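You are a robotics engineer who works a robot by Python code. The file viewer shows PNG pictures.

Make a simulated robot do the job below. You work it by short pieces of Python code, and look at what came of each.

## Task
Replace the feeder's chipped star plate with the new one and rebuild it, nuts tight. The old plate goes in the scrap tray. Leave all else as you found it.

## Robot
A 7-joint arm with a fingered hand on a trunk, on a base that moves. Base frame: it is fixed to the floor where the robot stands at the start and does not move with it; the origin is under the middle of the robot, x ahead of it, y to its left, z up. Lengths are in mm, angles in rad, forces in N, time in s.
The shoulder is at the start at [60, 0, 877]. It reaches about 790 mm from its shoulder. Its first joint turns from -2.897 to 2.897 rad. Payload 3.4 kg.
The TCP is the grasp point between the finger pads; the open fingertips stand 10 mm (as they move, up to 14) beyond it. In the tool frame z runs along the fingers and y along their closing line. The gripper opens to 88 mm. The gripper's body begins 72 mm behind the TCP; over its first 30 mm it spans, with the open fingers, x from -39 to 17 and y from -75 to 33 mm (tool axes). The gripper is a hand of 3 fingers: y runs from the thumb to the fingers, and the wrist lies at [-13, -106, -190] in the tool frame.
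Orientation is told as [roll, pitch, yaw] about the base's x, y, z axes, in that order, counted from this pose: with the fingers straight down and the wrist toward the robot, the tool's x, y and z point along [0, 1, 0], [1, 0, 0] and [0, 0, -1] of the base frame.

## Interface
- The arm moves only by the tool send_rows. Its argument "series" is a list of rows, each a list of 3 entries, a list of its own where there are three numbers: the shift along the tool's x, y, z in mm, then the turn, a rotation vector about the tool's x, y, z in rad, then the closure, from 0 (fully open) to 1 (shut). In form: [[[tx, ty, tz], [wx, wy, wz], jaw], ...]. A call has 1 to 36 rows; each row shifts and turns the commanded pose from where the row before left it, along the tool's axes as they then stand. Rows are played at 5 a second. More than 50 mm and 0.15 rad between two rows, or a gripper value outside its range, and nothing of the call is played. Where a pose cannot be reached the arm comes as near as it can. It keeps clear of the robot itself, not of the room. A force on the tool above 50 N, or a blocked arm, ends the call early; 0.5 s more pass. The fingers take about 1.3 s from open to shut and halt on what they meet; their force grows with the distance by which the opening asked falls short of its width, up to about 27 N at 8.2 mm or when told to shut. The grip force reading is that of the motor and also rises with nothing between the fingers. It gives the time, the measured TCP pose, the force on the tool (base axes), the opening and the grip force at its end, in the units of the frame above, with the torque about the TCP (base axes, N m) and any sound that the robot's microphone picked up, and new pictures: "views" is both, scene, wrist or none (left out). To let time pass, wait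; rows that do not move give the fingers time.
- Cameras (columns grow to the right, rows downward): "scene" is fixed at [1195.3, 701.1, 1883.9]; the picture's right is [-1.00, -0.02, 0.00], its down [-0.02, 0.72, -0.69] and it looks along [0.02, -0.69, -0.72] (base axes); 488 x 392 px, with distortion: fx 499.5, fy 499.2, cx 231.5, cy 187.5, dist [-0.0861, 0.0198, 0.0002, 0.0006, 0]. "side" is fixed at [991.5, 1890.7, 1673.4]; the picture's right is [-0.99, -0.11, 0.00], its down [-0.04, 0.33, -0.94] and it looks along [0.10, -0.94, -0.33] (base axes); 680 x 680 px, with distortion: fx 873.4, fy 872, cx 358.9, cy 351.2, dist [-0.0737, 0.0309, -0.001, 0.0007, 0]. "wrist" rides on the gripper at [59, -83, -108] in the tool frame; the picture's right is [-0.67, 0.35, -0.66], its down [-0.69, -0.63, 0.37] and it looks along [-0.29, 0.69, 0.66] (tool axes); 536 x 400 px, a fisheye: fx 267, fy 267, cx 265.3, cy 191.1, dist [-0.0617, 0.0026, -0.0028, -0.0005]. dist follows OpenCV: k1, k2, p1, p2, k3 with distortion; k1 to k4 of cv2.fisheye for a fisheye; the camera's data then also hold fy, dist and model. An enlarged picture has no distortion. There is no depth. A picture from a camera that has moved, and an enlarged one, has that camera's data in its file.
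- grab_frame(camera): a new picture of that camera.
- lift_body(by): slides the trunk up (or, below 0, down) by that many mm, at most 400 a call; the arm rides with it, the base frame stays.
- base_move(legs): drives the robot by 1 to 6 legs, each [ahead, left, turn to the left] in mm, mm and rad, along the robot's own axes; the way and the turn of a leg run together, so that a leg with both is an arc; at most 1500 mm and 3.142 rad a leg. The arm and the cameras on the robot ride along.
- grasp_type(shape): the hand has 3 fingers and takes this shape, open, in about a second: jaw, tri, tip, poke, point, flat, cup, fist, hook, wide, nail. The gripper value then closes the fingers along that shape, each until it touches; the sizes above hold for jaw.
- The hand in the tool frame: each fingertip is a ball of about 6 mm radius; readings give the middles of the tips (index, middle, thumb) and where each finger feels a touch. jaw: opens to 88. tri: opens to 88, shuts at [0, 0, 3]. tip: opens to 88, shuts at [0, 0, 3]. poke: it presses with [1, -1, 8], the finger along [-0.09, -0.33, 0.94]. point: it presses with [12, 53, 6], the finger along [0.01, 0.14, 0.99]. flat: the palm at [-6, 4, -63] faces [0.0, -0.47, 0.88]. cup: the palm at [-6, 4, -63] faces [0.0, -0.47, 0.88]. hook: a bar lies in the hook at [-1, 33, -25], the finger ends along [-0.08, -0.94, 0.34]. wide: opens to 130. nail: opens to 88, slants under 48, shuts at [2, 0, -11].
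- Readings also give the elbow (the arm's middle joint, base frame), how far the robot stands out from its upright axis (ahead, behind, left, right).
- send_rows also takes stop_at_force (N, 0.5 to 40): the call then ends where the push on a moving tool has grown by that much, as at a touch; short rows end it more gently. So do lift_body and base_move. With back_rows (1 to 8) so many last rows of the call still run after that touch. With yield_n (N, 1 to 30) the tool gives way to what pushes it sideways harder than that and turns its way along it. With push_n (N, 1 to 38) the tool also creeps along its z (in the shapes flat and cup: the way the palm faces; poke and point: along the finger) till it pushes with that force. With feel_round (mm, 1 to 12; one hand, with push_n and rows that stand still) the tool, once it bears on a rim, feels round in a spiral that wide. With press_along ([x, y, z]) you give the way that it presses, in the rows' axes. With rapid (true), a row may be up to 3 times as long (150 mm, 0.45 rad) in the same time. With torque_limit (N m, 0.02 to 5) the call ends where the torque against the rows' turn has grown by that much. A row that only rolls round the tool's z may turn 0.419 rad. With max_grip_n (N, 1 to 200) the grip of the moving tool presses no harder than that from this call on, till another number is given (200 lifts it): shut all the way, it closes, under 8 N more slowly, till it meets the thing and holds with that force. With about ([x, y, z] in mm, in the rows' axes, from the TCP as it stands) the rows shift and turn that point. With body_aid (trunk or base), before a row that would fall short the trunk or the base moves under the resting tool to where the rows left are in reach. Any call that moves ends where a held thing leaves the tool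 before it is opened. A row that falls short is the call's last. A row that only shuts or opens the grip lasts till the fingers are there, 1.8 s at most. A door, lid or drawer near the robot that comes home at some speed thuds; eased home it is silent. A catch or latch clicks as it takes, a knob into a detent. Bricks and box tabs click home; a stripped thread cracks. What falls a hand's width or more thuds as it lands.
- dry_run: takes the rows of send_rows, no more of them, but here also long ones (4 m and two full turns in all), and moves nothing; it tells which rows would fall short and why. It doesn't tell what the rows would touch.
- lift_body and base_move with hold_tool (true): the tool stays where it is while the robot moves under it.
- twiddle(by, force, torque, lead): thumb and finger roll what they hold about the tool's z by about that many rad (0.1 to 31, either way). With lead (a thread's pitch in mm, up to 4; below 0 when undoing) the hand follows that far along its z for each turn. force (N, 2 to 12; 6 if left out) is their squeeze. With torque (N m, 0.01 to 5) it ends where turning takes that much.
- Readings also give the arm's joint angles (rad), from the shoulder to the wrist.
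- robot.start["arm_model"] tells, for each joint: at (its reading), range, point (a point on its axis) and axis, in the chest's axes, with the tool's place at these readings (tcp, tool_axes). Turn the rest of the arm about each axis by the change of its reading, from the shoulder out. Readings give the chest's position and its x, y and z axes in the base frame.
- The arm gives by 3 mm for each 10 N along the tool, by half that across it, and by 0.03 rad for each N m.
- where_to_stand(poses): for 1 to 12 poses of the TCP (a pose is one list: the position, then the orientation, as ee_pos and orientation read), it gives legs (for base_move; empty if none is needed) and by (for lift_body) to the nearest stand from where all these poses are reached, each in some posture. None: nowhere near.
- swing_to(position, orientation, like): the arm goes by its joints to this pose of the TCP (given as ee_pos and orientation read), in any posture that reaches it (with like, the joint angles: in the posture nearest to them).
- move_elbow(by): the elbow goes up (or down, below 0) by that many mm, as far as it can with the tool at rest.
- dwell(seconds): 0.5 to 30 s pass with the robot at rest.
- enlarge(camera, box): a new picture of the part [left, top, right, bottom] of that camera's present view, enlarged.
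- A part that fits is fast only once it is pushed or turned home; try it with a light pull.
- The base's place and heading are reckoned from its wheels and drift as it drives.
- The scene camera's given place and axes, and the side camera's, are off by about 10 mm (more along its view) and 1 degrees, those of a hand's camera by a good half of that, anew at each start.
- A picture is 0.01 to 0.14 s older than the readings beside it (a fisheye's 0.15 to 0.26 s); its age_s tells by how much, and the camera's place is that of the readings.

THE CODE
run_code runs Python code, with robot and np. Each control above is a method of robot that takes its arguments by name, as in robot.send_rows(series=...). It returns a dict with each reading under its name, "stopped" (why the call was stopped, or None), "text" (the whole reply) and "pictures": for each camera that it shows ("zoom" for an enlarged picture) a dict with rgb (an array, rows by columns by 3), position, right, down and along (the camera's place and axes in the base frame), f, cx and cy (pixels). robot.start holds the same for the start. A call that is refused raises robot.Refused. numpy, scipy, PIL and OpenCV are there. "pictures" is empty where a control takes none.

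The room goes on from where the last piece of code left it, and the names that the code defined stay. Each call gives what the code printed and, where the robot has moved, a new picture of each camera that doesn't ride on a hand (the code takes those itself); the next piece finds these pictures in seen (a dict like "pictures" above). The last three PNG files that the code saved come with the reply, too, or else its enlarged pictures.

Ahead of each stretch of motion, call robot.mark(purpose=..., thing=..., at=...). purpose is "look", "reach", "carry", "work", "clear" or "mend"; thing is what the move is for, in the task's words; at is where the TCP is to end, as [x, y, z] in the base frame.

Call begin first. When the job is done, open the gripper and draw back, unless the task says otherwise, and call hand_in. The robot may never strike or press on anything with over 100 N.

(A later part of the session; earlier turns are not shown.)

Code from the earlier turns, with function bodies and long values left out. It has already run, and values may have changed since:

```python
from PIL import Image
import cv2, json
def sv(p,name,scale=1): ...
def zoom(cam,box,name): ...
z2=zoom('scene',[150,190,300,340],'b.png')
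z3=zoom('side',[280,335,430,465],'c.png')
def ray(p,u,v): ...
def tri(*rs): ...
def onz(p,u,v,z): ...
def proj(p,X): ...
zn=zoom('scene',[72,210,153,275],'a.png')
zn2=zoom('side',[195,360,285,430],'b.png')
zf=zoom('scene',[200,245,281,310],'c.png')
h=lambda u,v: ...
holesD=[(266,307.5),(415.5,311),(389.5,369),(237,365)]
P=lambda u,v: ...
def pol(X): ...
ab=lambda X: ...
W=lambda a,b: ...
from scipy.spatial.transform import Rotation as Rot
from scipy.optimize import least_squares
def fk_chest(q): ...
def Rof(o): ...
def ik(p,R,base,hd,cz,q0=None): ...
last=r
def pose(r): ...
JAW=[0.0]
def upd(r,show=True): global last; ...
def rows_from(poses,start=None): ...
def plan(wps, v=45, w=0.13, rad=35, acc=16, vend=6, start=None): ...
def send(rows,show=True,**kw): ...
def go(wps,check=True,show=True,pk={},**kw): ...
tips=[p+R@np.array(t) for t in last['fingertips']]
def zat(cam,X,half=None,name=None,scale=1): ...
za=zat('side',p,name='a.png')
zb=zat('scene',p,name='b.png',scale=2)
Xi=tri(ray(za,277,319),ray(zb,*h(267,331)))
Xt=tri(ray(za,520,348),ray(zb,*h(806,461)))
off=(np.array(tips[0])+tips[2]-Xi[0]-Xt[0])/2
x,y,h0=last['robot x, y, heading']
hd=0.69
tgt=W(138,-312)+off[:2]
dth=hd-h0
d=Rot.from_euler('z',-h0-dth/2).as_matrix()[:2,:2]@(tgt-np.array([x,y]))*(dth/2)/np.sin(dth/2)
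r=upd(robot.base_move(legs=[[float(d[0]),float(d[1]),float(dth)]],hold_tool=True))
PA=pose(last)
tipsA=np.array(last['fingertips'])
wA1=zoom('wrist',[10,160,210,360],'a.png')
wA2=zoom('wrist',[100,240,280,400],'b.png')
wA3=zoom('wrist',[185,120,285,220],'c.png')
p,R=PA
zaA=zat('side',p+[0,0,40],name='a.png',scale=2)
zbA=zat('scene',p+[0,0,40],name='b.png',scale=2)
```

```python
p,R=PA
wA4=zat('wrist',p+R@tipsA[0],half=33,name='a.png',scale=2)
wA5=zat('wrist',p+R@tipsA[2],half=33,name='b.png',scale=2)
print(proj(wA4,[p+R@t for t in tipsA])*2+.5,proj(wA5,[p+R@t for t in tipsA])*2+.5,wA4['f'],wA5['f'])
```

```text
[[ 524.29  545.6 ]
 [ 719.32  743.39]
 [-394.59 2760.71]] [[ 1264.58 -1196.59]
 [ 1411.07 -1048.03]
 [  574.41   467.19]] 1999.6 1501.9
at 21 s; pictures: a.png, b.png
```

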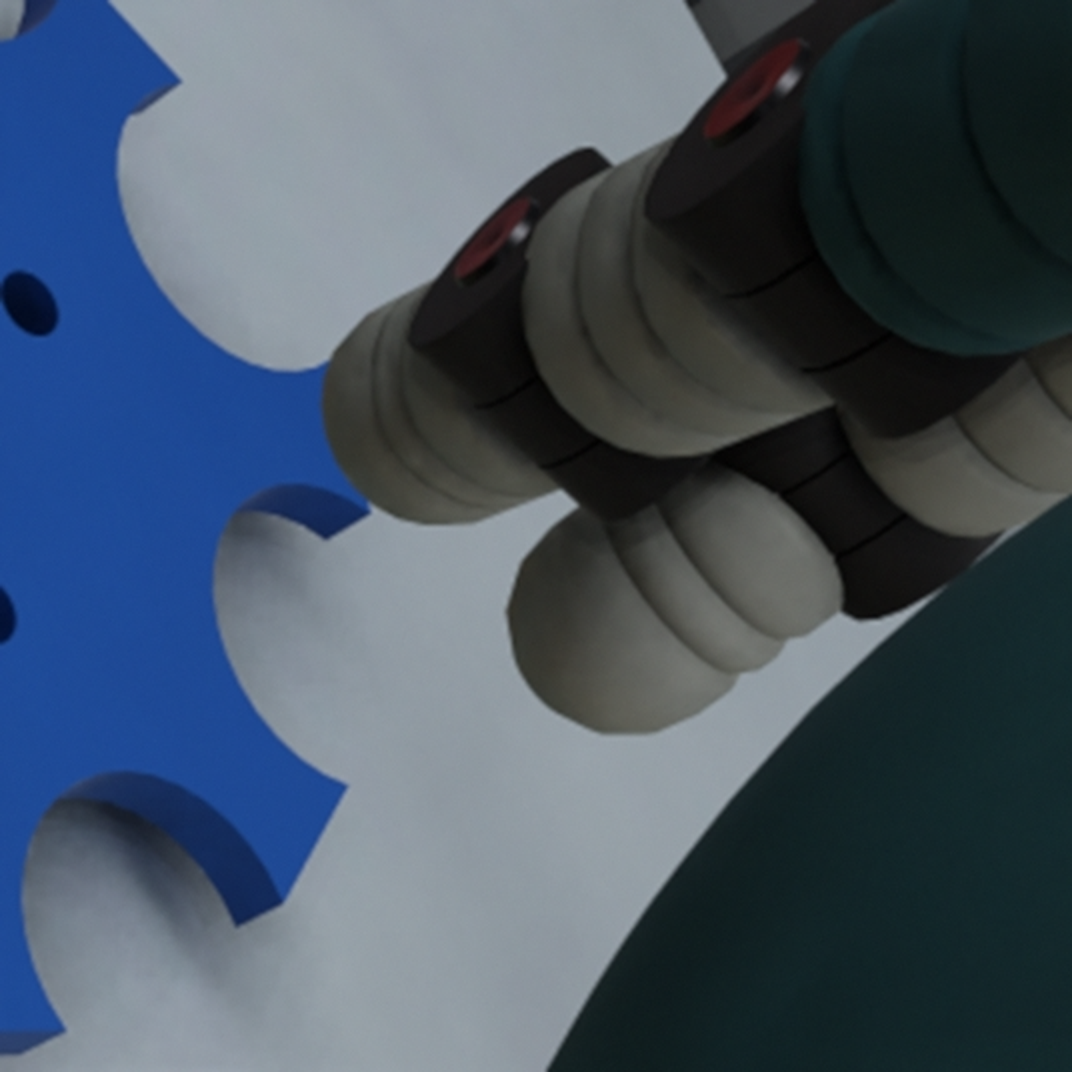

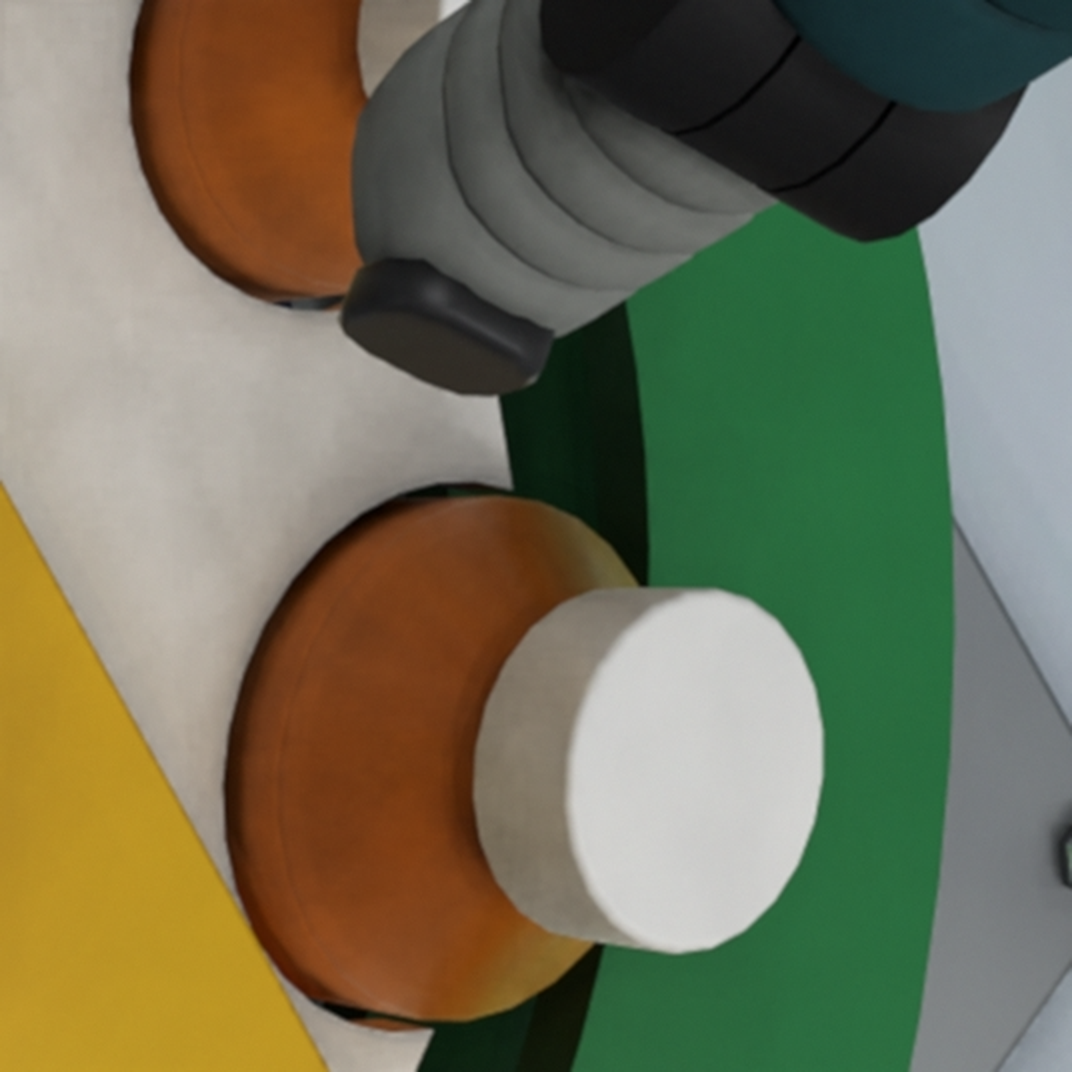

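```python
OBS=[]   # (cam, picture, name, u, v, sigma_px)
HAND={}  # name -> known world point (sigma)
def add(cam,p,sc,d,sig=1.0):
    for k,(u,v) in d.items(): OBS.append((cam,p,k,(u+.5)/sc-.5,(v+.5)/sc-.5,sig))
add('scene',z2,2,dict(studL=(328,492),studR=(720,141),b3=(524,174),b1=(344,326),b2=(397,219),knob=(535,301),brLb=(256,515),brLf=(336,580),brRf=(782,171),lab1=(607,681),lab2=(774,510),lab3=(797,530),lab4=(634,702),boLb=(37,498),boRb=(518,98),boRf=(926,378)),.7)
add('side',z3,1,dict(studL=(172,269.5),studR=(540.5,151),knob=(364,198),b1=(199,221),b2=(254,183),b3=(367,169),wH=(411,327),wT1=(265,368),wT2=(311,375),wT3=(405,376),wT4=(451,371),brLb=(111,297),brLf=(177,322),brRf=(596,183),lab1=(412,531),lab2=(573,464),lab3=(600,473),lab4=(438,541),boLf=(261,599)),1.)
add('scene',zf,2,dict(wH=(543.5,323),wT1=(184,578),wT2=(309,617),wT3=(556,607),wT4=(674,557),wT5=(828,402),wT6=(863,302),wT7=(838,108),wT8=(780,18)),.8)
add('wrist',wA2,2,dict(studR=(884,784),knob=(641,345),b3=(879,364),wH=(444,439),wT1=(341,127),wT2=(258,210),wT3=(152,422),wT4=(145,547),wT5=(247,727),wT6=(346,770),wT7=(551,737),wT8=(646,677),lab1=(36,416),lab2=(247,798),lab3=(172,869),brRf=(817,933),boRb=(995,388)),.9)
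add('wrist',wA1,2,dict(studL=(657,127),b1=(822,197),brLb=(683,89),brLf=(574,123),lab4=(417,428),boLb=(802,66),boRf=(660,836),boLf=(320,222)),.8)
nm=['nH1','nH2','nH3','nH4','nQ1','nQ2','nQ3','nQ4']+['nT%d'%i for i in range(16)]
a_=[(383,298),(613,294),(586,479),(349,484),(494,325),(563,386),(472,452),(403,389),(325,115),(432,82),(637,78),(733,108),(864,218),(897,296),(881,466),(828,553),(657,685),(541,724),(318,729),(212,695),(84,568),(56,483),(94,313),(155,232)]
b_=holesD+[(335,319),(378,339),(319,357),(276,337),(235,248),(306,240),(440,243),(501,256),(584,293),(601,318),(582,371),(543,397),(426,434),(352,444),(206,440),(141,427),(63,384),(49,358),(79,305),(121,281)]
c_=[(710,505),(681,711),(462,597),(504,386),(663,588),(582,621),(520,508),(605,480),None,None,(924,830),(882,909),(734,995),(632,996),(413,897),(308,799),(177,558),(159,428),(217,231),(287,167),(462,134),(559,159),(736,271),(812,355)]
add('scene',zn,2,dict(zip(nm,a_)),.8);add('side',zn2,1,dict(zip(nm,b_)),1.2);add('wrist',wA3,2,{k:v for k,v in zip(nm,c_) if v},1.2)
add('side',zaA,2,dict(A_i=(563,846),A_m=(598,833),A_t=(1049,905),A_s1=(797,370),A_s2=(936,321),A_s3=(1021,336)),1.)
add('scene',zbA,2,dict(A_i=(286,489),A_t=(826,618),A_s1=(532,164),A_s2=(694,154),A_s3=(800,234)),1.)
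add('wrist',wA4,2,dict(A_i=(438,409),A_m=(628,614)),4);add('wrist',wA5,2,dict(A_t=(517,185)),6)
p,R=PA
for k,t in zip('imt',tipsA): HAND['A_'+k]=(p+R@t,.4)
LEVEL=[nm,['wH']+['wT%d'%i for i in range(1,9)],['lab1','lab2','lab3','lab4'],['boLb','boRb','boRf','boLf'],['studL','studR'],['brLb','brLf','brRf'],['b1','b2','b3']]
COR={c:np.zeros(6) for c in('scene','side','wrist')}
def fix(p,cam,c=None):
    c=COR[cam] if c is None else c
    M=np.array([p['right'],p['down'],p['along']],float).T
    U,_,Vt=np.linalg.svd(M);M=U@Vt
    M2=M@Rot.from_rotvec(c[3:]).as_matrix()
    q=dict(p);q['position']=np.array(p['position'])+M@c[:3];q['right'],q['down'],q['along']=M2.T
    return q
PT={}
def BA(verbose=True):
    names=sorted({o[2] for o in OBS});ix={k:i for i,k in enumerate(names)}
    for k in names:
        if k not in PT:
            PT[k]=HAND[k][0] if k in HAND else tri(*[ray(fix(o[1],o[0]),o[3],o[4]) for o in OBS if o[2]==k])[0]
    cams=['scene','side','wrist'];sg={'scene':[15,15,15,.02,.02,.02],'side':[15,15,15,.02,.02,.02],'wrist':[6,6,6,.011,.011,.011]}
    grp={}
    for o in OBS: grp.setdefault(id(o[1]),[]).append(o)
    G=[(g[0][0],g[0][1],np.array([ix[o[2]] for o in g]),np.array([o[3:5] for o in g]),np.array([o[5] for o in g]),g) for g in grp.values()]
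    wi=[i for i,g in enumerate(G) if g[0]=='wrist'];keys=sorted({tuple(np.round(G[i][1]['position'],0)) for i in wi});wk={i:keys.index(tuple(np.round(G[i][1]['position'],0))) for i in wi}
    nP=18+6*len(keys)
    def f(x,det=False):
        X=x[nP:].reshape(-1,3);res=[]
        for i,(c,p,ii,uv,s,g) in enumerate(G):
            cc=x[6*cams.index(c):6*cams.index(c)+6]
            if c=='wrist': cc=cc+x[18+6*wk[i]:24+6*wk[i]]
            e=(proj(fix(p,c,cc),X[ii])-uv)/s[:,None];res.append(e.ravel())
            if det:
                for o,ee in zip(g,e):
                    if np.linalg.norm(ee)>2.5: print('  big',c,o[2],ee*o[5])
        for j,c in enumerate(cams): res.append(x[6*j:6*j+6]/sg[c])
        res.append((x[18:nP].reshape(-1,6)/[.3,.3,.3,.0012,.0012,.0012]).ravel())
        for k,(P_,s) in HAND.items():
            if k in ix: res.append((X[ix[k]]-P_)/s)
        for L in LEVEL:
            z=X[[ix[k] for k in L if k in ix],2];res.append((z-z.mean())/.2)
        return np.concatenate(res)
    x0=np.r_[np.concatenate([COR[c] for c in cams]),np.zeros(nP-18),np.concatenate([PT[k] for k in names])]
    s=least_squares(f,x0,x_scale='jac',loss='soft_l1',f_scale=2.)
    for j,c in enumerate(cams): COR[c]=s.x[6*j:6*j+6]
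    for k in names: PT[k]=s.x[nP+3*ix[k]:nP+3*ix[k]+3]
    cov=np.linalg.inv(s.jac.T@s.jac);sd=np.sqrt(np.diag(cov))
    if verbose:
        f(s.x,True);print('rms',np.sqrt(np.mean(s.fun**2)))
        for c in cams: print(c,COR[c][:3],np.degrees(COR[c][3:]))
    return {k:sd[nP+3*ix[k]:nP+3*ix[k]+3] for k in names}
sd=BA()
for k in PT:
    if not k.startswith(('nT','nQ')): print(k,PT[k],sd[k])
```

```text
big side lab2 [4.33 0.08]
  big side lab4 [-3.41 -0.2 ]
rms 0.5496199766257078
scene [-12.24  -2.83   5.94] [-0.2   0.11 -1.15]
side [-3.54  0.42 -4.8 ] [-0.08 -0.52 -0.67]
wrist [ 5.89  5.54 -9.61] [-0.28 -0.7  -0.19]
A_i [1324.88   15.73 1098.15] [0.34 0.35 0.33]
A_m [1321.02    2.14 1097.47] [0.36 0.36 0.33]
A_s1 [1278.07   28.87 1195.56] [0.46 1.03 0.8 ]
A_s2 [1251.2    37.33 1207.88] [0.49 1.06 0.83]
A_s3 [1233.28   56.53 1210.49] [0.53 1.07 0.84]
A_t [1229.22   40.91 1098.79] [0.36 0.37 0.34]
b1 [1296.11   18.26  953.64] [0.58 1.08 1.  ]
b2 [1276.75  -43.39  953.58] [0.69 1.3  1.01]
b3 [1219.53  -71.65  953.64] [0.78 1.34 1.  ]
boLb [1442.99   38.47  836.79] [1.23 1.52 1.54]
boLf [1236.38  210.83  836.77] [1.1  1.46 1.52]
boRb [1226.3  -222.02  836.78] [1.44 2.34 1.54]
boRf [1019.54  -49.66  836.78] [1.6  1.84 1.54]
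brLb [1325.58  110.38  946.42] [0.73 0.97 0.98]
brLf [1288.37  139.76  946.48] [0.81 0.97 0.99]
brRf [1098.81  -87.81  946.37] [1.2  1.51 0.99]
knob [1211.79   11.71  968.49] [0.61 0.96 1.04]
lab1 [1173.95  119.04  833.51] [0.92 1.26 1.48]
lab2 [1097.73   27.4   833.57] [1.15 1.42 1.48]
lab3 [1085.49   37.36  833.56] [1.17 1.44 1.48]
lab4 [1161.52  128.79  833.5 ] [1.06 1.33 1.48]
nH1 [1557.36 -105.95  847.28] [1.59 1.92 1.46]
nH2 [1506.83 -109.6   847.29] [1.39 1.77 1.46]
nH3 [1503.22  -58.95  847.24] [1.29 1.59 1.46]
nH4 [1553.79  -55.21  847.26] [1.5  1.74 1.46]
studL [1294.98  109.52  962.53] [0.67 0.93 0.95]
studR [1128.78  -89.88  962.46] [1.07 1.42 0.96]
wH [1184.24   32.8   906.6 ] [0.72 1.03 1.13]
wT1 [1250.93   92.91  906.45] [0.64 0.91 1.13]
wT2 [1227.    100.13  906.49] [0.68 0.95 1.13]
wT3 [1180.8    96.05  906.56] [0.78 1.03 1.13]
wT4 [1158.71   84.45  906.5 ] [0.83 1.08 1.13]
wT5 [1129.05   48.44  906.53] [0.93 1.15 1.13]
wT6 [1121.6    24.75  906.51] [0.96 1.19 1.13]
wT7 [1125.71  -21.65  906.52] [0.98 1.25 1.13]
wT8 [1137.1   -43.64  906.52] [0.97 1.28 1.14]
at 21 s; pictures: none, as the robot has not moved
```

```python
C0=(PT['studL'][:2]+PT['studR'][:2])/2;dd=PT['studL']-PT['studR'];th=np.arctan2(dd[1],dd[0])-np.pi/2
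n_=np.array([np.cos(th),np.sin(th)]);u_=np.array([-n_[1],n_[0]]);print(C0,np.degrees(th))
Sf=fix(robot.start['pictures']['scene'],'scene')
print('card',[ab(onz(Sf,*px,824)) for px in [(243,198),(196,169),(326,129)]])
print('bottles',[ab(PT[k]) for k in('b1','b2','b3')])
def tcp_for(c,z,yaw,dx=-2.,dy=0.):
    R=Rof([0,0,yaw]);return np.array([c[0],c[1],z])-R@np.array([dx,dy,0])
J=lambda w,mx=88.:1-w/mx
P1=tcp_for(PT['b1'],948,-0.3)
robot.mark(purpose="reach",thing="left bottle",at=P1.tolist())
go([(P1+[0,0,70],-0.3,J(50)),(P1+[0,0,25],None,J(45))])
print(last['fingertips'],last['joint angles'])
PB=pose(last);tipsB=np.array(last['fingertips'])
def zat(cam,X,half=None,name=None,scale=2):
    P_=robot.start['pictures'][cam] if cam!='wrist' else robot.grab_frame(camera='wrist')['pictures']['wrist']
    u,v=proj(fix(P_,cam),X)[0];H,Wd=P_['rgb'].shape[:2]
    if half is None: half={'scene':41,'side':56,'wrist':45}[cam]
    hv=half*392/488 if cam=='scene' else half
    box=[int(round(max(0,u-half))),int(round(max(0,v-hv))),int(round(min(Wd,u+half))),int(round(min(H,v+hv)))]
    z=robot.enlarge(camera=cam,box=box)['pictures']['zoom'];z['cam']=cam
    if name: sv(z,name,scale)
    return z
def overlay(z,name,pts=(),curves=(),scale=2):
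    im=np.array(Image.fromarray(np.asarray(z['rgb']).astype('uint8')).resize((z['rgb'].shape[1]*scale,z['rgb'].shape[0]*scale),Image.LANCZOS))
    zz=fix(z,z['cam']);f=lambda X:(proj(zz,X)+.5)*scale-.5
    for X in pts:
        u,v=f(X)[0];cv2.drawMarker(im,(int(round(u)),int(round(v))),(255,0,255),cv2.MARKER_CROSS,9,1)
    for Cv in curves:
        cv2.polylines(im,[np.round(f(Cv)*16).astype(np.int32)],False,(255,0,255),1,cv2.LINE_AA,4)
    Image.fromarray(im).save(name)
def circ(c,r,R=np.eye(3),n=49): t=np.linspace(0,2*np.pi,n);return np.array(c)+(np.stack([r*np.cos(t),r*np.sin(t),0*t],1))@R.T
def tipsW(): p,R=pose(last);return [p+R@np.array(t) for t in last['fingertips']]
sB=zat('scene',PB[0]+[0,0,20]);dB=zat('side',PB[0]+[0,0,20]);wB=zat('wrist',PT['b1'],half=90)
for z,nme in((sB,'a.png'),(dB,'b.png'),(wB,'c.png')): overlay(z,nme,tipsW(),[circ(PT['b1'],14)])
```

```text
[1211.88    9.82] -39.81000017546914
card [array([-232.8 ,  168.77]), array([-226.5 ,  352.16]), array([-656.15,  169.38])]
bottles [array([60.41, 59.3 ]), array([ 0.66, 83.9 ]), array([-57.68,  58.04])]
t 23.2 pos [1298.1, 19.8, 971.6] ori [0.0, 0.002, -0.307] F [-0.4, 0.7, -0.8] M [0.01, -0.01, -0.04] w 44.1 gf 0.1 stop None
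    joints allow a turn about the tool's z of: [0.349, -2.793]
[[5.0, 28.5, 3.5], [-9.0, 29.5, 3.1], [-0.2, -28.8, 2.9]] [1.164, 0.106, -0.887, 2.133, 0.932, 0.815, -1.66]
at 23 s; pictures: scene, side, a.png, b.png, c.png
```

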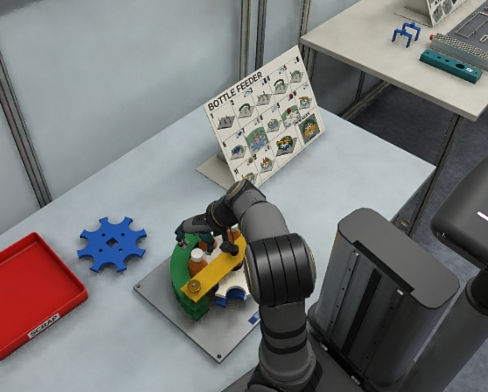

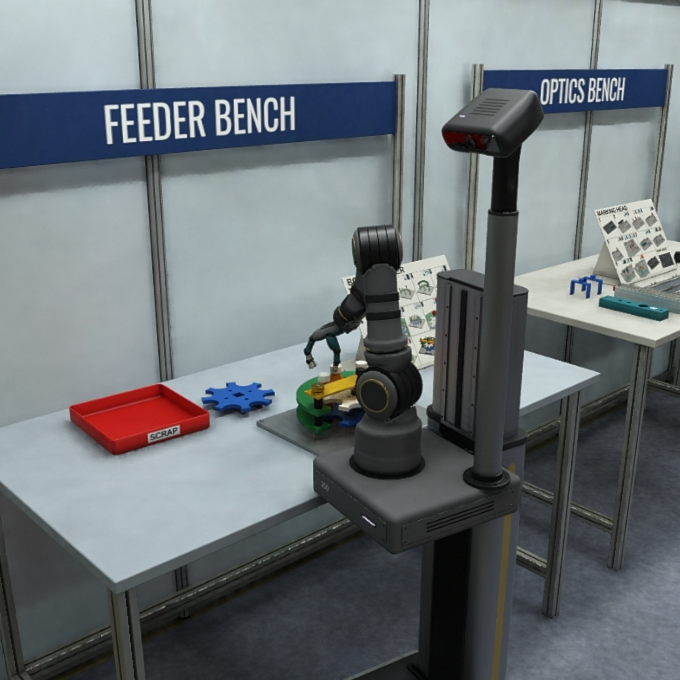

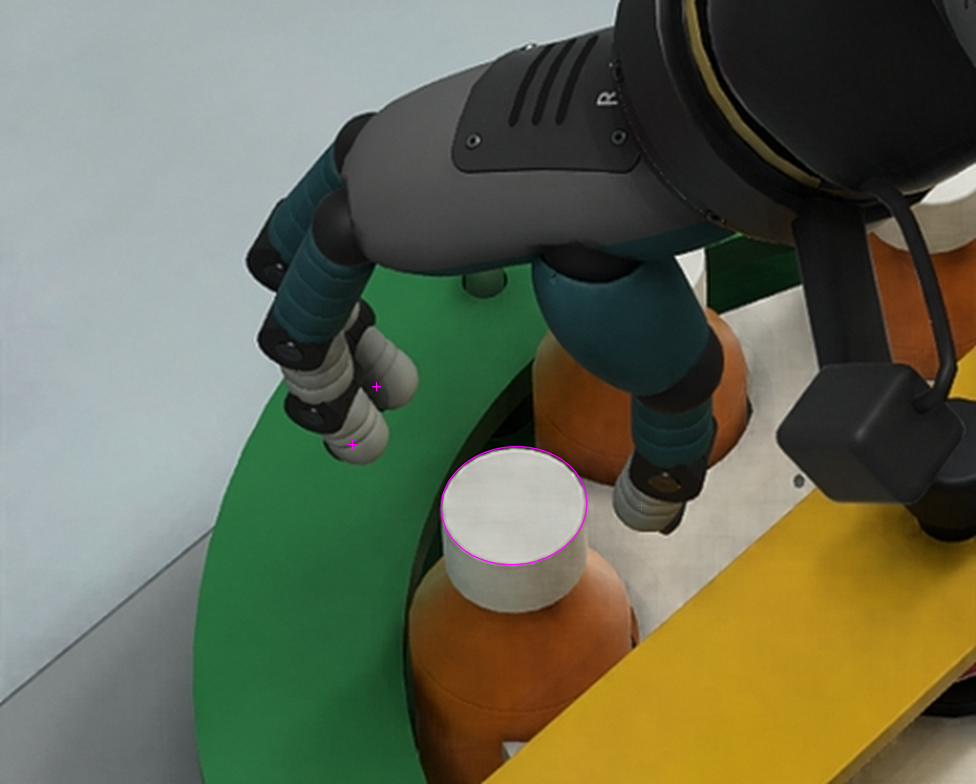

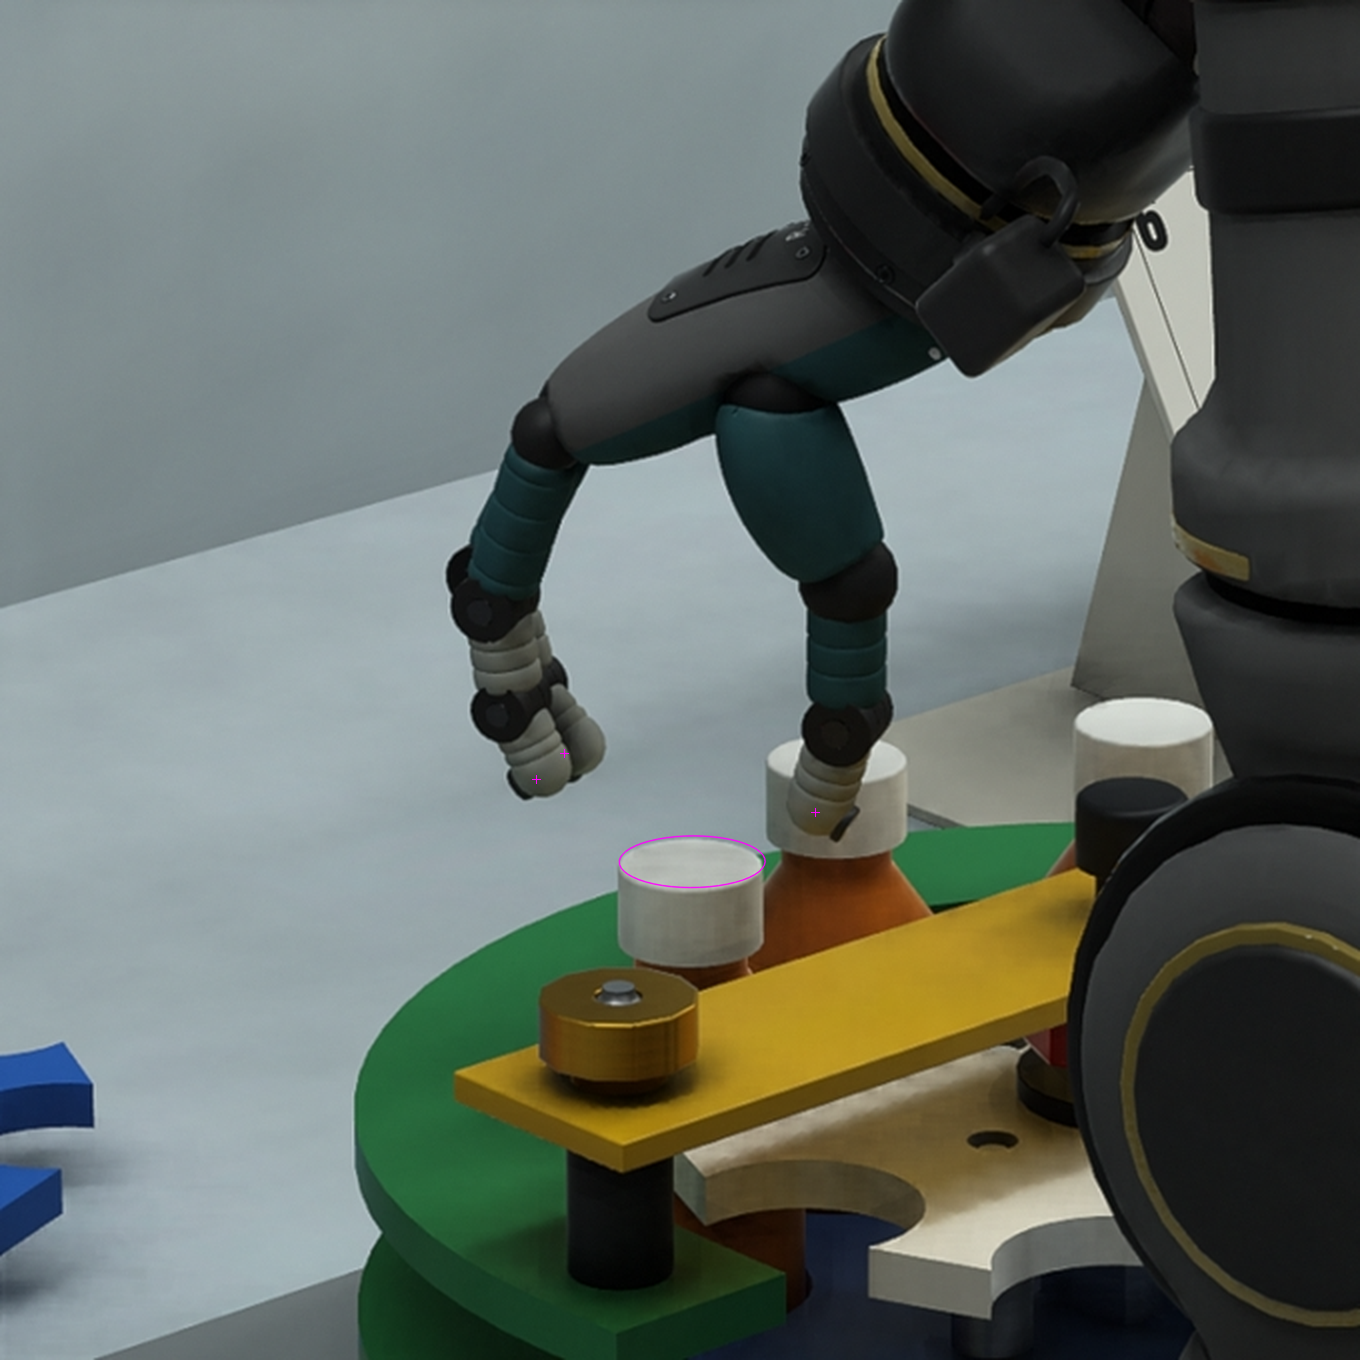

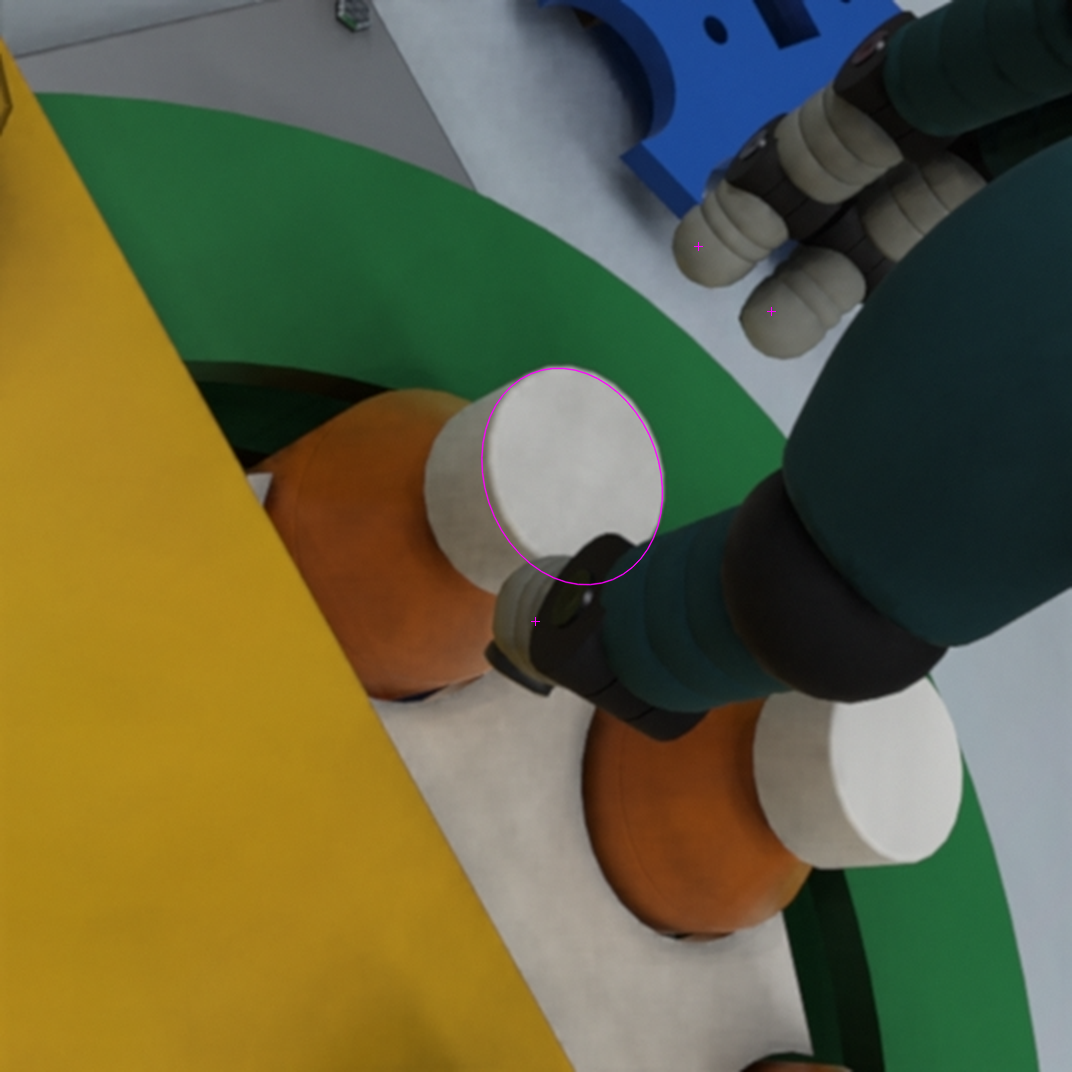

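```python
def grip(n=None,j=1.0,**kw):
    k=dict(kw)
    if n is not None: k['max_grip_n']=n
    r=send([[[0,0,0],[0,0,0],j]],**k);print('   tips',r['fingertips']);return r
go([(P1,-0.3,J(44))],pk=dict(v=20))
grip(14)
G_b1=pose(last)
robot.mark(purpose="carry",thing="left bottle",at=[*W(-5,218),938])
go([(P1+[0,0,30],-0.3)],pk=dict(v=20),stop_at_force=8)
sC=zat('scene',P1+[0,0,10],name='a.png');dC=zat('side',P1+[0,0,10],name='b.png',scale=1)
```

```text
t 24.0 pos [1295.1, 20.0, 947.4] ori [0.002, 0.0, -0.297] F [0.3, -0.7, 0.0] M [-0.02, 0.0, 0.02] w 44.1 gf 0.1 stop None
    touch: [-, -, [3.3, -36.3, 3.8]] | joints allow a turn about the tool's z of: [0.524, -2.793]
t 25.6 pos [1295.3, 20.4, 947.1] ori [0.002, 0.0, -0.297] F [0.2, 0.1, -0.4] M [-0.01, 0.0, 0.0] w 22.3 gf 10.1 stop None
    mean force: [0.08, -0.29, 0.07] | touch: [[3.9, 13.5, 3.1], [-7.0, 12.8, 2.5], [-1.2, -13.4, 1.8]] | joints allow a turn about the tool's z of: [0.524, -2.793]
   tips [[6.7, 16.9, 2.4], [-10.3, 16.3, 3.4], [0.3, -16.3, 2.1]]
t 27.3 pos [1296.2, 20.9, 978.1] ori [0.002, 0.0, -0.297] F [-0.2, -1.1, -1.5] M [-0.02, 0.01, 0.02] w 19.8 gf 13.3 stop None
    touch: [[3.7, 12.1, 2.9], [-8.1, 12.5, 2.7], [-1.0, -14.4, 2.7]] | joints allow a turn about the tool's z of: [0.349, -2.793]
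at 27 s; pictures: scene, side, a.png, b.png
```

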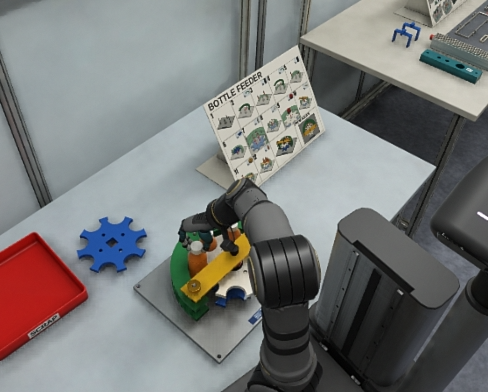

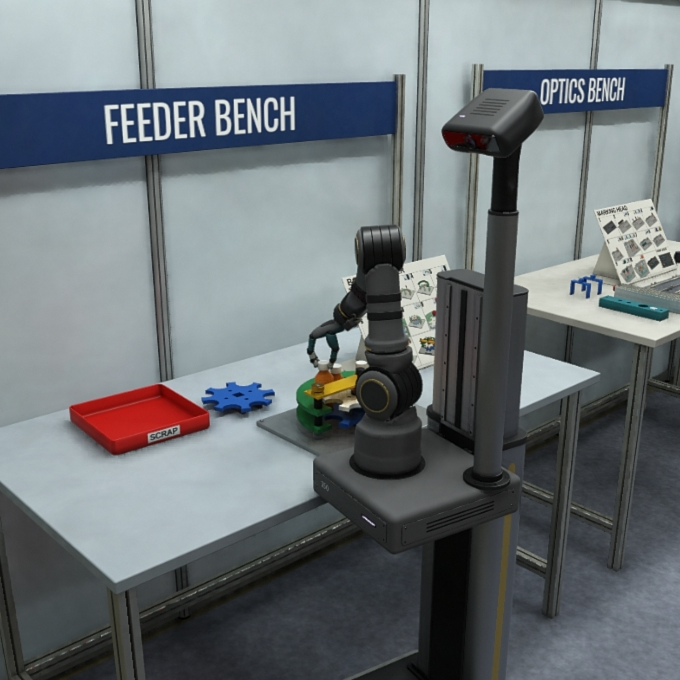

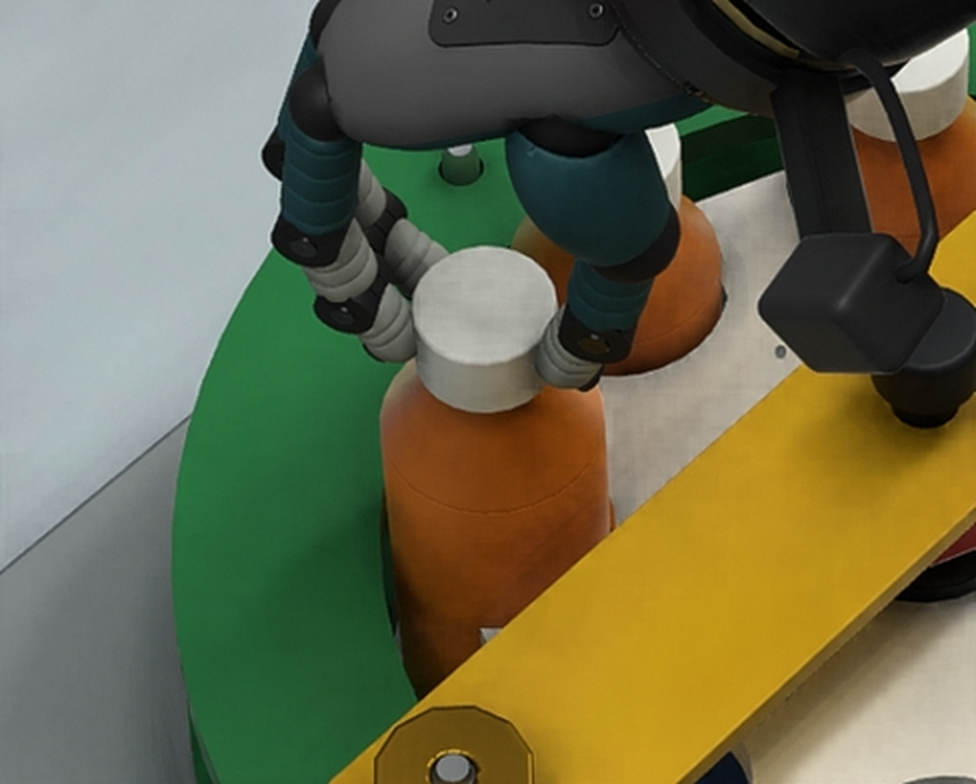

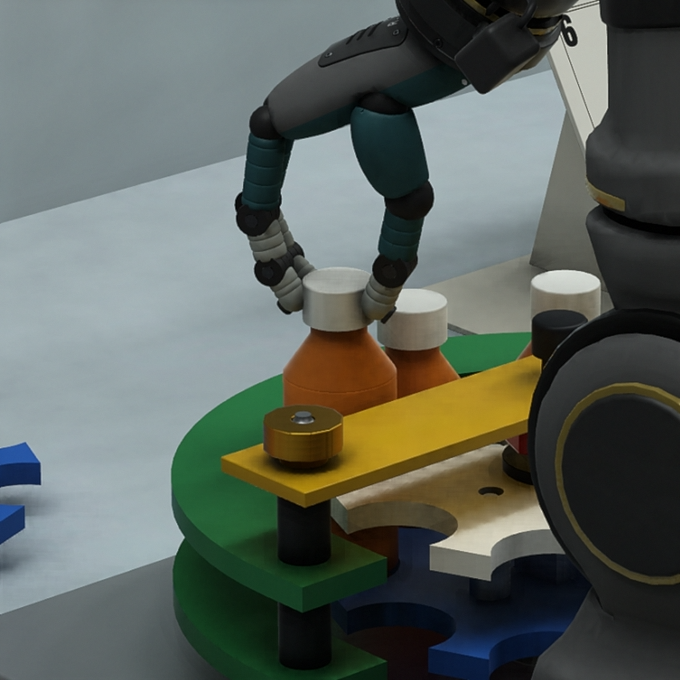

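```python
def place(z_to,f=3.,v=4.,show=True):
    p,R=pose(last);n=max(1,int(np.ceil((p[2]-z_to)/v)))
    rows=[[[float(x) for x in R.T@np.array([0,0,-(p[2]-z_to)/n])],[0,0,0],JAW[0]]]*n
    return send(rows,show,stop_at_force=f)
PK={}
yw=-0.62
Pk=tcp_for(W(0,218),937,yw)
go([([P1[0],P1[1],1068],-0.3),([Pk[0],Pk[1],1068],yw),(Pk+[0,0,9],yw)],pk=dict(rad=25))
place(930,f=2.5,v=2)
PK['b1']=pose(last)
sC=zat('scene',Pk+[0,0,-50],name='a.png',scale=1);dC=zat('side',Pk+[0,0,-40],name='b.png',scale=1)
```

```text
t 29.9 pos [1383.7, -128.1, 946.4] ori [-0.007, -0.002, -0.616] F [-0.7, 0.0, -1.9] M [0.03, 0.03, 0.0] w 19.8 gf 13.9 stop None
    touch: [[4.3, 12.2, 2.7], [-8.8, 12.0, 3.0], [-1.0, -14.0, 2.9]] | joints allow a turn about the tool's z of: [2.094, -1.047]
t 32.3 pos [1382.7, -128.8, 935.7] ori [-0.007, -0.002, -0.616] F [0.9, -0.6, -0.6] M [0.05, -0.01, 0.01] w 20.3 gf 14.4 stop stopped in row 9: the force on the tool changed by as much as was asked; the commanded pose now lies on the row's line, as far along as the tool got
    touch: [[3.0, 12.9, 2.4], [-8.1, 11.6, 2.9], [-0.7, -13.8, 1.6]] | joints allow a turn about the tool's z of: [2.094, -1.047] | stopped in row 9: the force on the tool changed by as much as was asked; the commanded pose now lies on the row's line, as far along as the tool got
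at 32 s; pictures: scene, side, a.png, b.png
```

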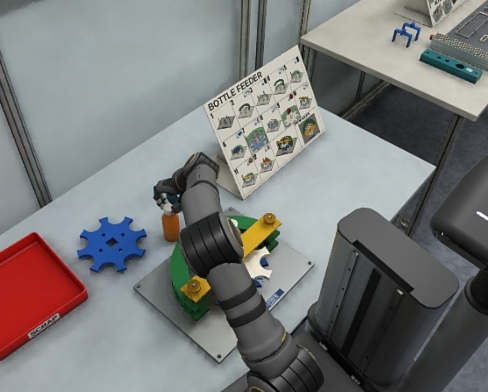

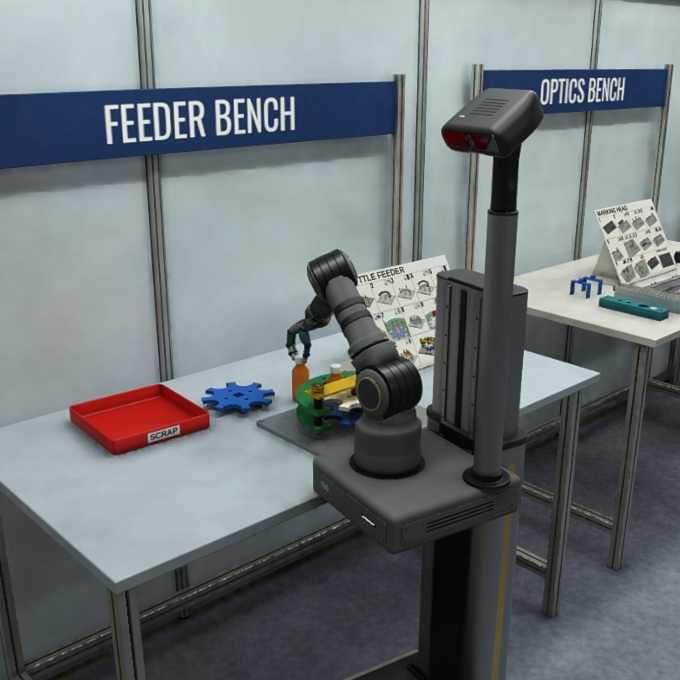

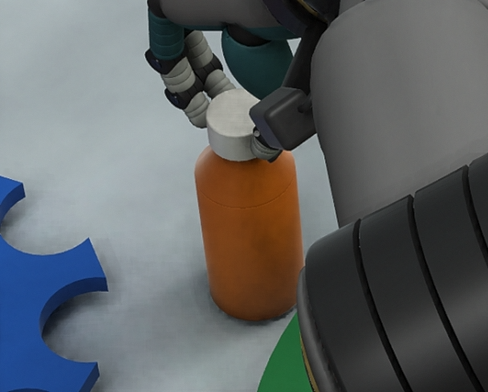

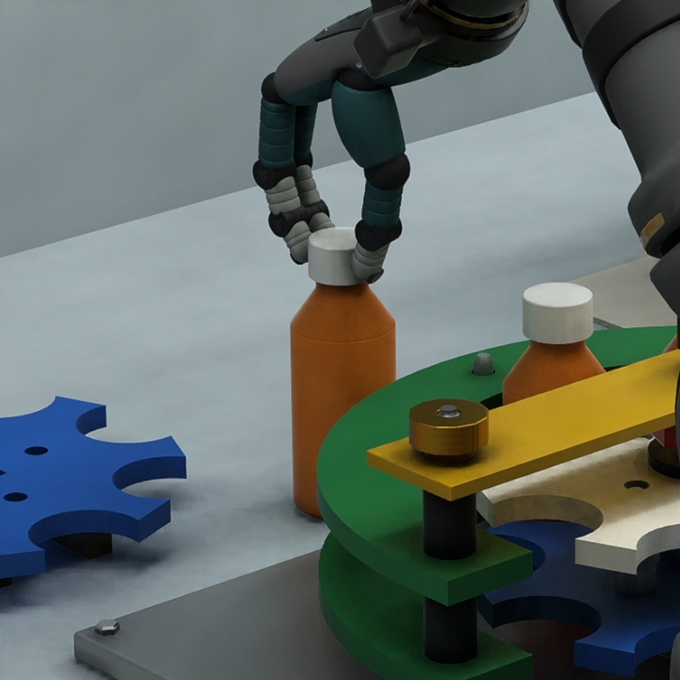

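```python
def release(w,mx=88.): return send([[[0,0,0],[0,0,0],J(w,mx)]],False)
def up(dz): return pose(last)[0]+[0,0,dz]
robot.mark(purpose="clear",thing="left bottle",at=up(40).tolist())
release(44)
P2=tcp_for(PT['b2'],947.5,-0.45)
robot.mark(purpose="reach",thing="middle bottle",at=P2.tolist())
go([(up(55),None),(P2+[0,0,45],-0.45),(P2,-0.45)],pk=dict(rad=20))
grip(14);G_b2=pose(last)
Pk=tcp_for(W(-62,218),936,yw)
robot.mark(purpose="carry",thing="middle bottle",at=Pk.tolist())
go([([P2[0],P2[1],1072],-0.45),([Pk[0],Pk[1],1072],yw),(Pk+[0,0,7],yw)],pk=dict(rad=22))
place(930,f=2.5,v=2)
PK['b2']=pose(last)
sC=zat('scene',Pk+[0,0,-50],name='a.png',scale=1);dC=zat('side',Pk+[0,0,-40],name='b.png',scale=1)
```

```text
t 35.7 pos [1275.2, -41.4, 948.2] ori [0.002, 0.003, -0.455] F [-0.9, -0.2, -0.3] M [-0.01, 0.01, 0.03] w 41.7 gf 0.0 stop None
    joints allow a turn about the tool's z of: [4.014, -2.094]
t 37.4 pos [1275.3, -41.5, 948.0] ori [0.002, 0.003, -0.455] F [0.8, -1.0, -0.8] M [-0.02, -0.03, -0.01] w 20.7 gf 9.6 stop None
    mean force: [0.48, -0.39, 0.09] | touch: [[4.4, 13.9, 3.3], [-7.5, 13.7, 4.4], [0.9, -11.6, 1.5]] | joints allow a turn about the tool's z of: [4.014, -2.094]
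   tips [[6.2, 16.6, 2.9], [-10.1, 17.4, 4.4], [-0.4, -15.9, 1.5]]
t 40.4 pos [1343.6, -175.0, 941.7] ori [-0.001, -0.002, -0.618] F [0.1, -0.1, -1.4] M [0.0, -0.03, 0.01] w 21.2 gf 13.8 stop None
    touch: [[4.0, 14.5, 3.4], [-7.8, 13.1, 3.5], [0.5, -13.1, 2.3]] | joints allow a turn about the tool's z of: [2.094, -0.698]
t 42.1 pos [1342.7, -174.1, 935.1] ori [0.002, -0.002, -0.616] F [-0.2, 0.1, 0.1] M [0.01, -0.01, 0.04] w 21.2 gf 14.1 stop stopped in row 6: the force on the tool changed by as much as was asked; the commanded pose now lies on the row's line, as far along as the tool got
    touch: [[4.0, 13.9, 3.2], [-7.7, 14.2, 3.2], [-0.2, -13.1, 2.2]] | joints allow a turn about the tool's z of: [2.094, -0.698] | stopped in row 6: the force on the tool changed by as much as was asked; the commanded pose now lies on the row's line, as far along as the tool got
at 42 s; pictures: scene, side, a.png, b.png
```

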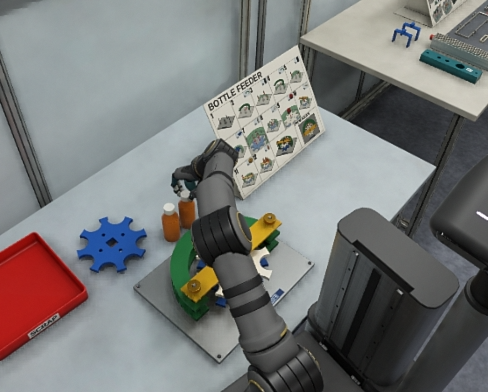

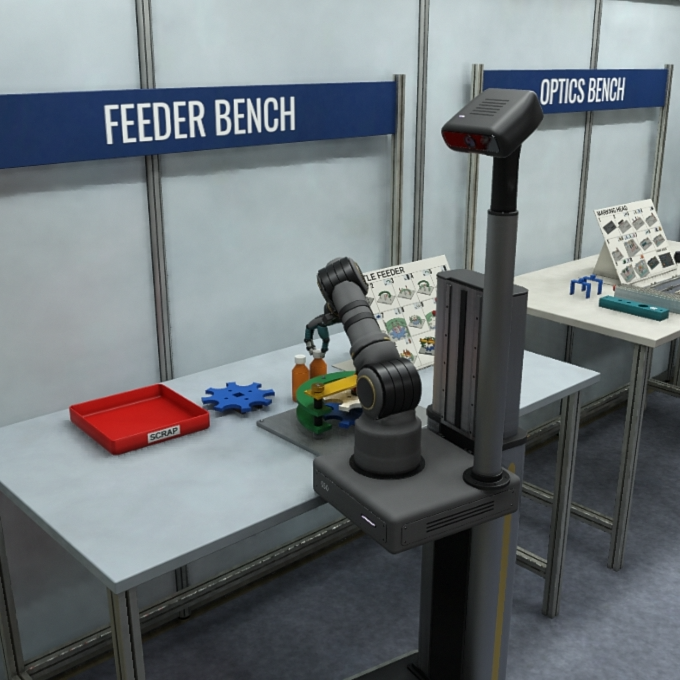

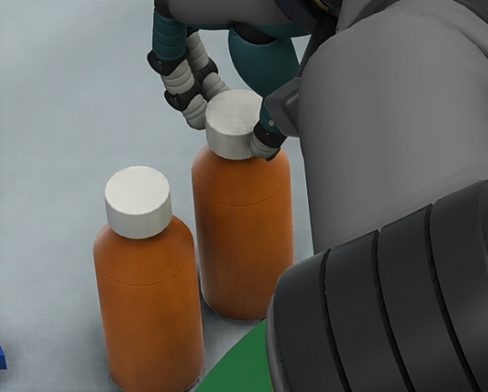

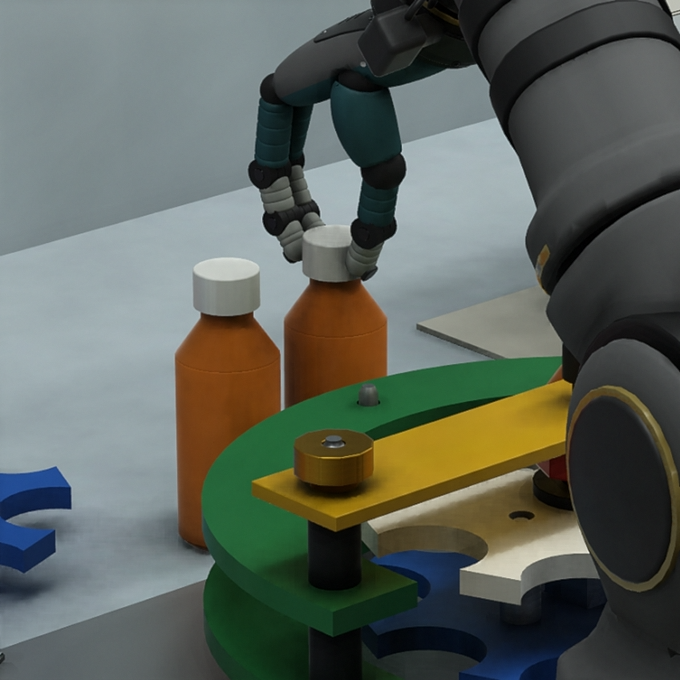

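```python
robot.mark(purpose="clear",thing="middle bottle",at=up(40).tolist())
release(42)
y3=-1.15
P3=tcp_for(PT['b3'],948,y3)
robot.mark(purpose="reach",thing="right bottle",at=P3.tolist())
go([(up(55),None),(P3+[0,0,45],y3),(P3,y3)],pk=dict(rad=20))
grip(14);G_b3=pose(last);print(last['joint angles'],last['elbow'])
Pk=tcp_for(W(-126,218),936,-1.0)
robot.mark(purpose="carry",thing="right bottle",at=Pk.tolist())
go([([P3[0],P3[1],1066],y3),([Pk[0],Pk[1],1066],-1.0),(Pk+[0,0,7],-1.0)],pk=dict(rad=22))
place(930,f=2.5,v=2)
PK['b3']=pose(last)
dC=zat('side',Pk+[0,0,-40],name='b.png',scale=1);w_=robot.grab_frame(camera='wrist')['pictures']['wrist'];sv(w_,'c.png')
```

```text
t 45.7 pos [1222.2, -72.9, 947.8] ori [0.001, 0.001, -1.148] F [0.1, 0.1, 0.4] M [0.02, 0.01, 0.02] w 41.1 gf 0.1 stop None
    joints allow a turn about the tool's z of: [3.316, -2.793]
t 47.3 pos [1222.4, -72.6, 948.1] ori [0.001, 0.001, -1.148] F [-0.3, 0.7, 0.0] M [0.02, 0.0, -0.01] w 20.1 gf 9.6 stop None
    mean force: [0.33, -0.37, 0.06] | touch: [[3.0, 10.9, 2.7], [-8.4, 12.9, 3.2], [-0.9, -13.7, 1.9]] | joints allow a turn about the tool's z of: [3.316, -2.793]
   tips [[5.0, 14.1, 2.8], [-10.2, 15.6, 3.1], [1.1, -17.9, 2.1]]
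[1.271, 0.264, -0.899, 2.096, 1.018, 0.414, -1.105] [1176.9, 283.8, 1306.3]
t 50.6 pos [1299.0, -224.0, 941.0] ori [-0.003, 0.002, -1.004] F [-0.1, -0.2, -2.1] M [-0.01, 0.02, -0.02] w 19.7 gf 13.6 stop None
    touch: [[2.7, 11.3, 3.0], [-10.2, 12.7, 3.6], [-1.5, -12.5, 1.5]] | joints allow a turn about the tool's z of: [1.396, -0.698]
t 52.4 pos [1299.3, -224.1, 936.2] ori [-0.003, 0.002, -1.004] F [0.3, -0.1, 0.8] M [0.0, -0.04, 0.01] w 19.4 gf 14.0 stop stopped in row 6: the force on the tool changed by as much as was asked; the commanded pose now lies on the row's line, as far along as the tool got
    touch: [[3.2, 10.7, 3.3], [-8.9, 13.0, 4.0], [-1.2, -13.0, 1.9]] | joints allow a turn about the tool's z of: [1.396, -0.698] | stopped in row 6: the force on the tool changed by as much as was asked; the commanded pose now lies on the row's line, as far along as the tool got
at 52 s; pictures: scene, side, b.png, c.png
```

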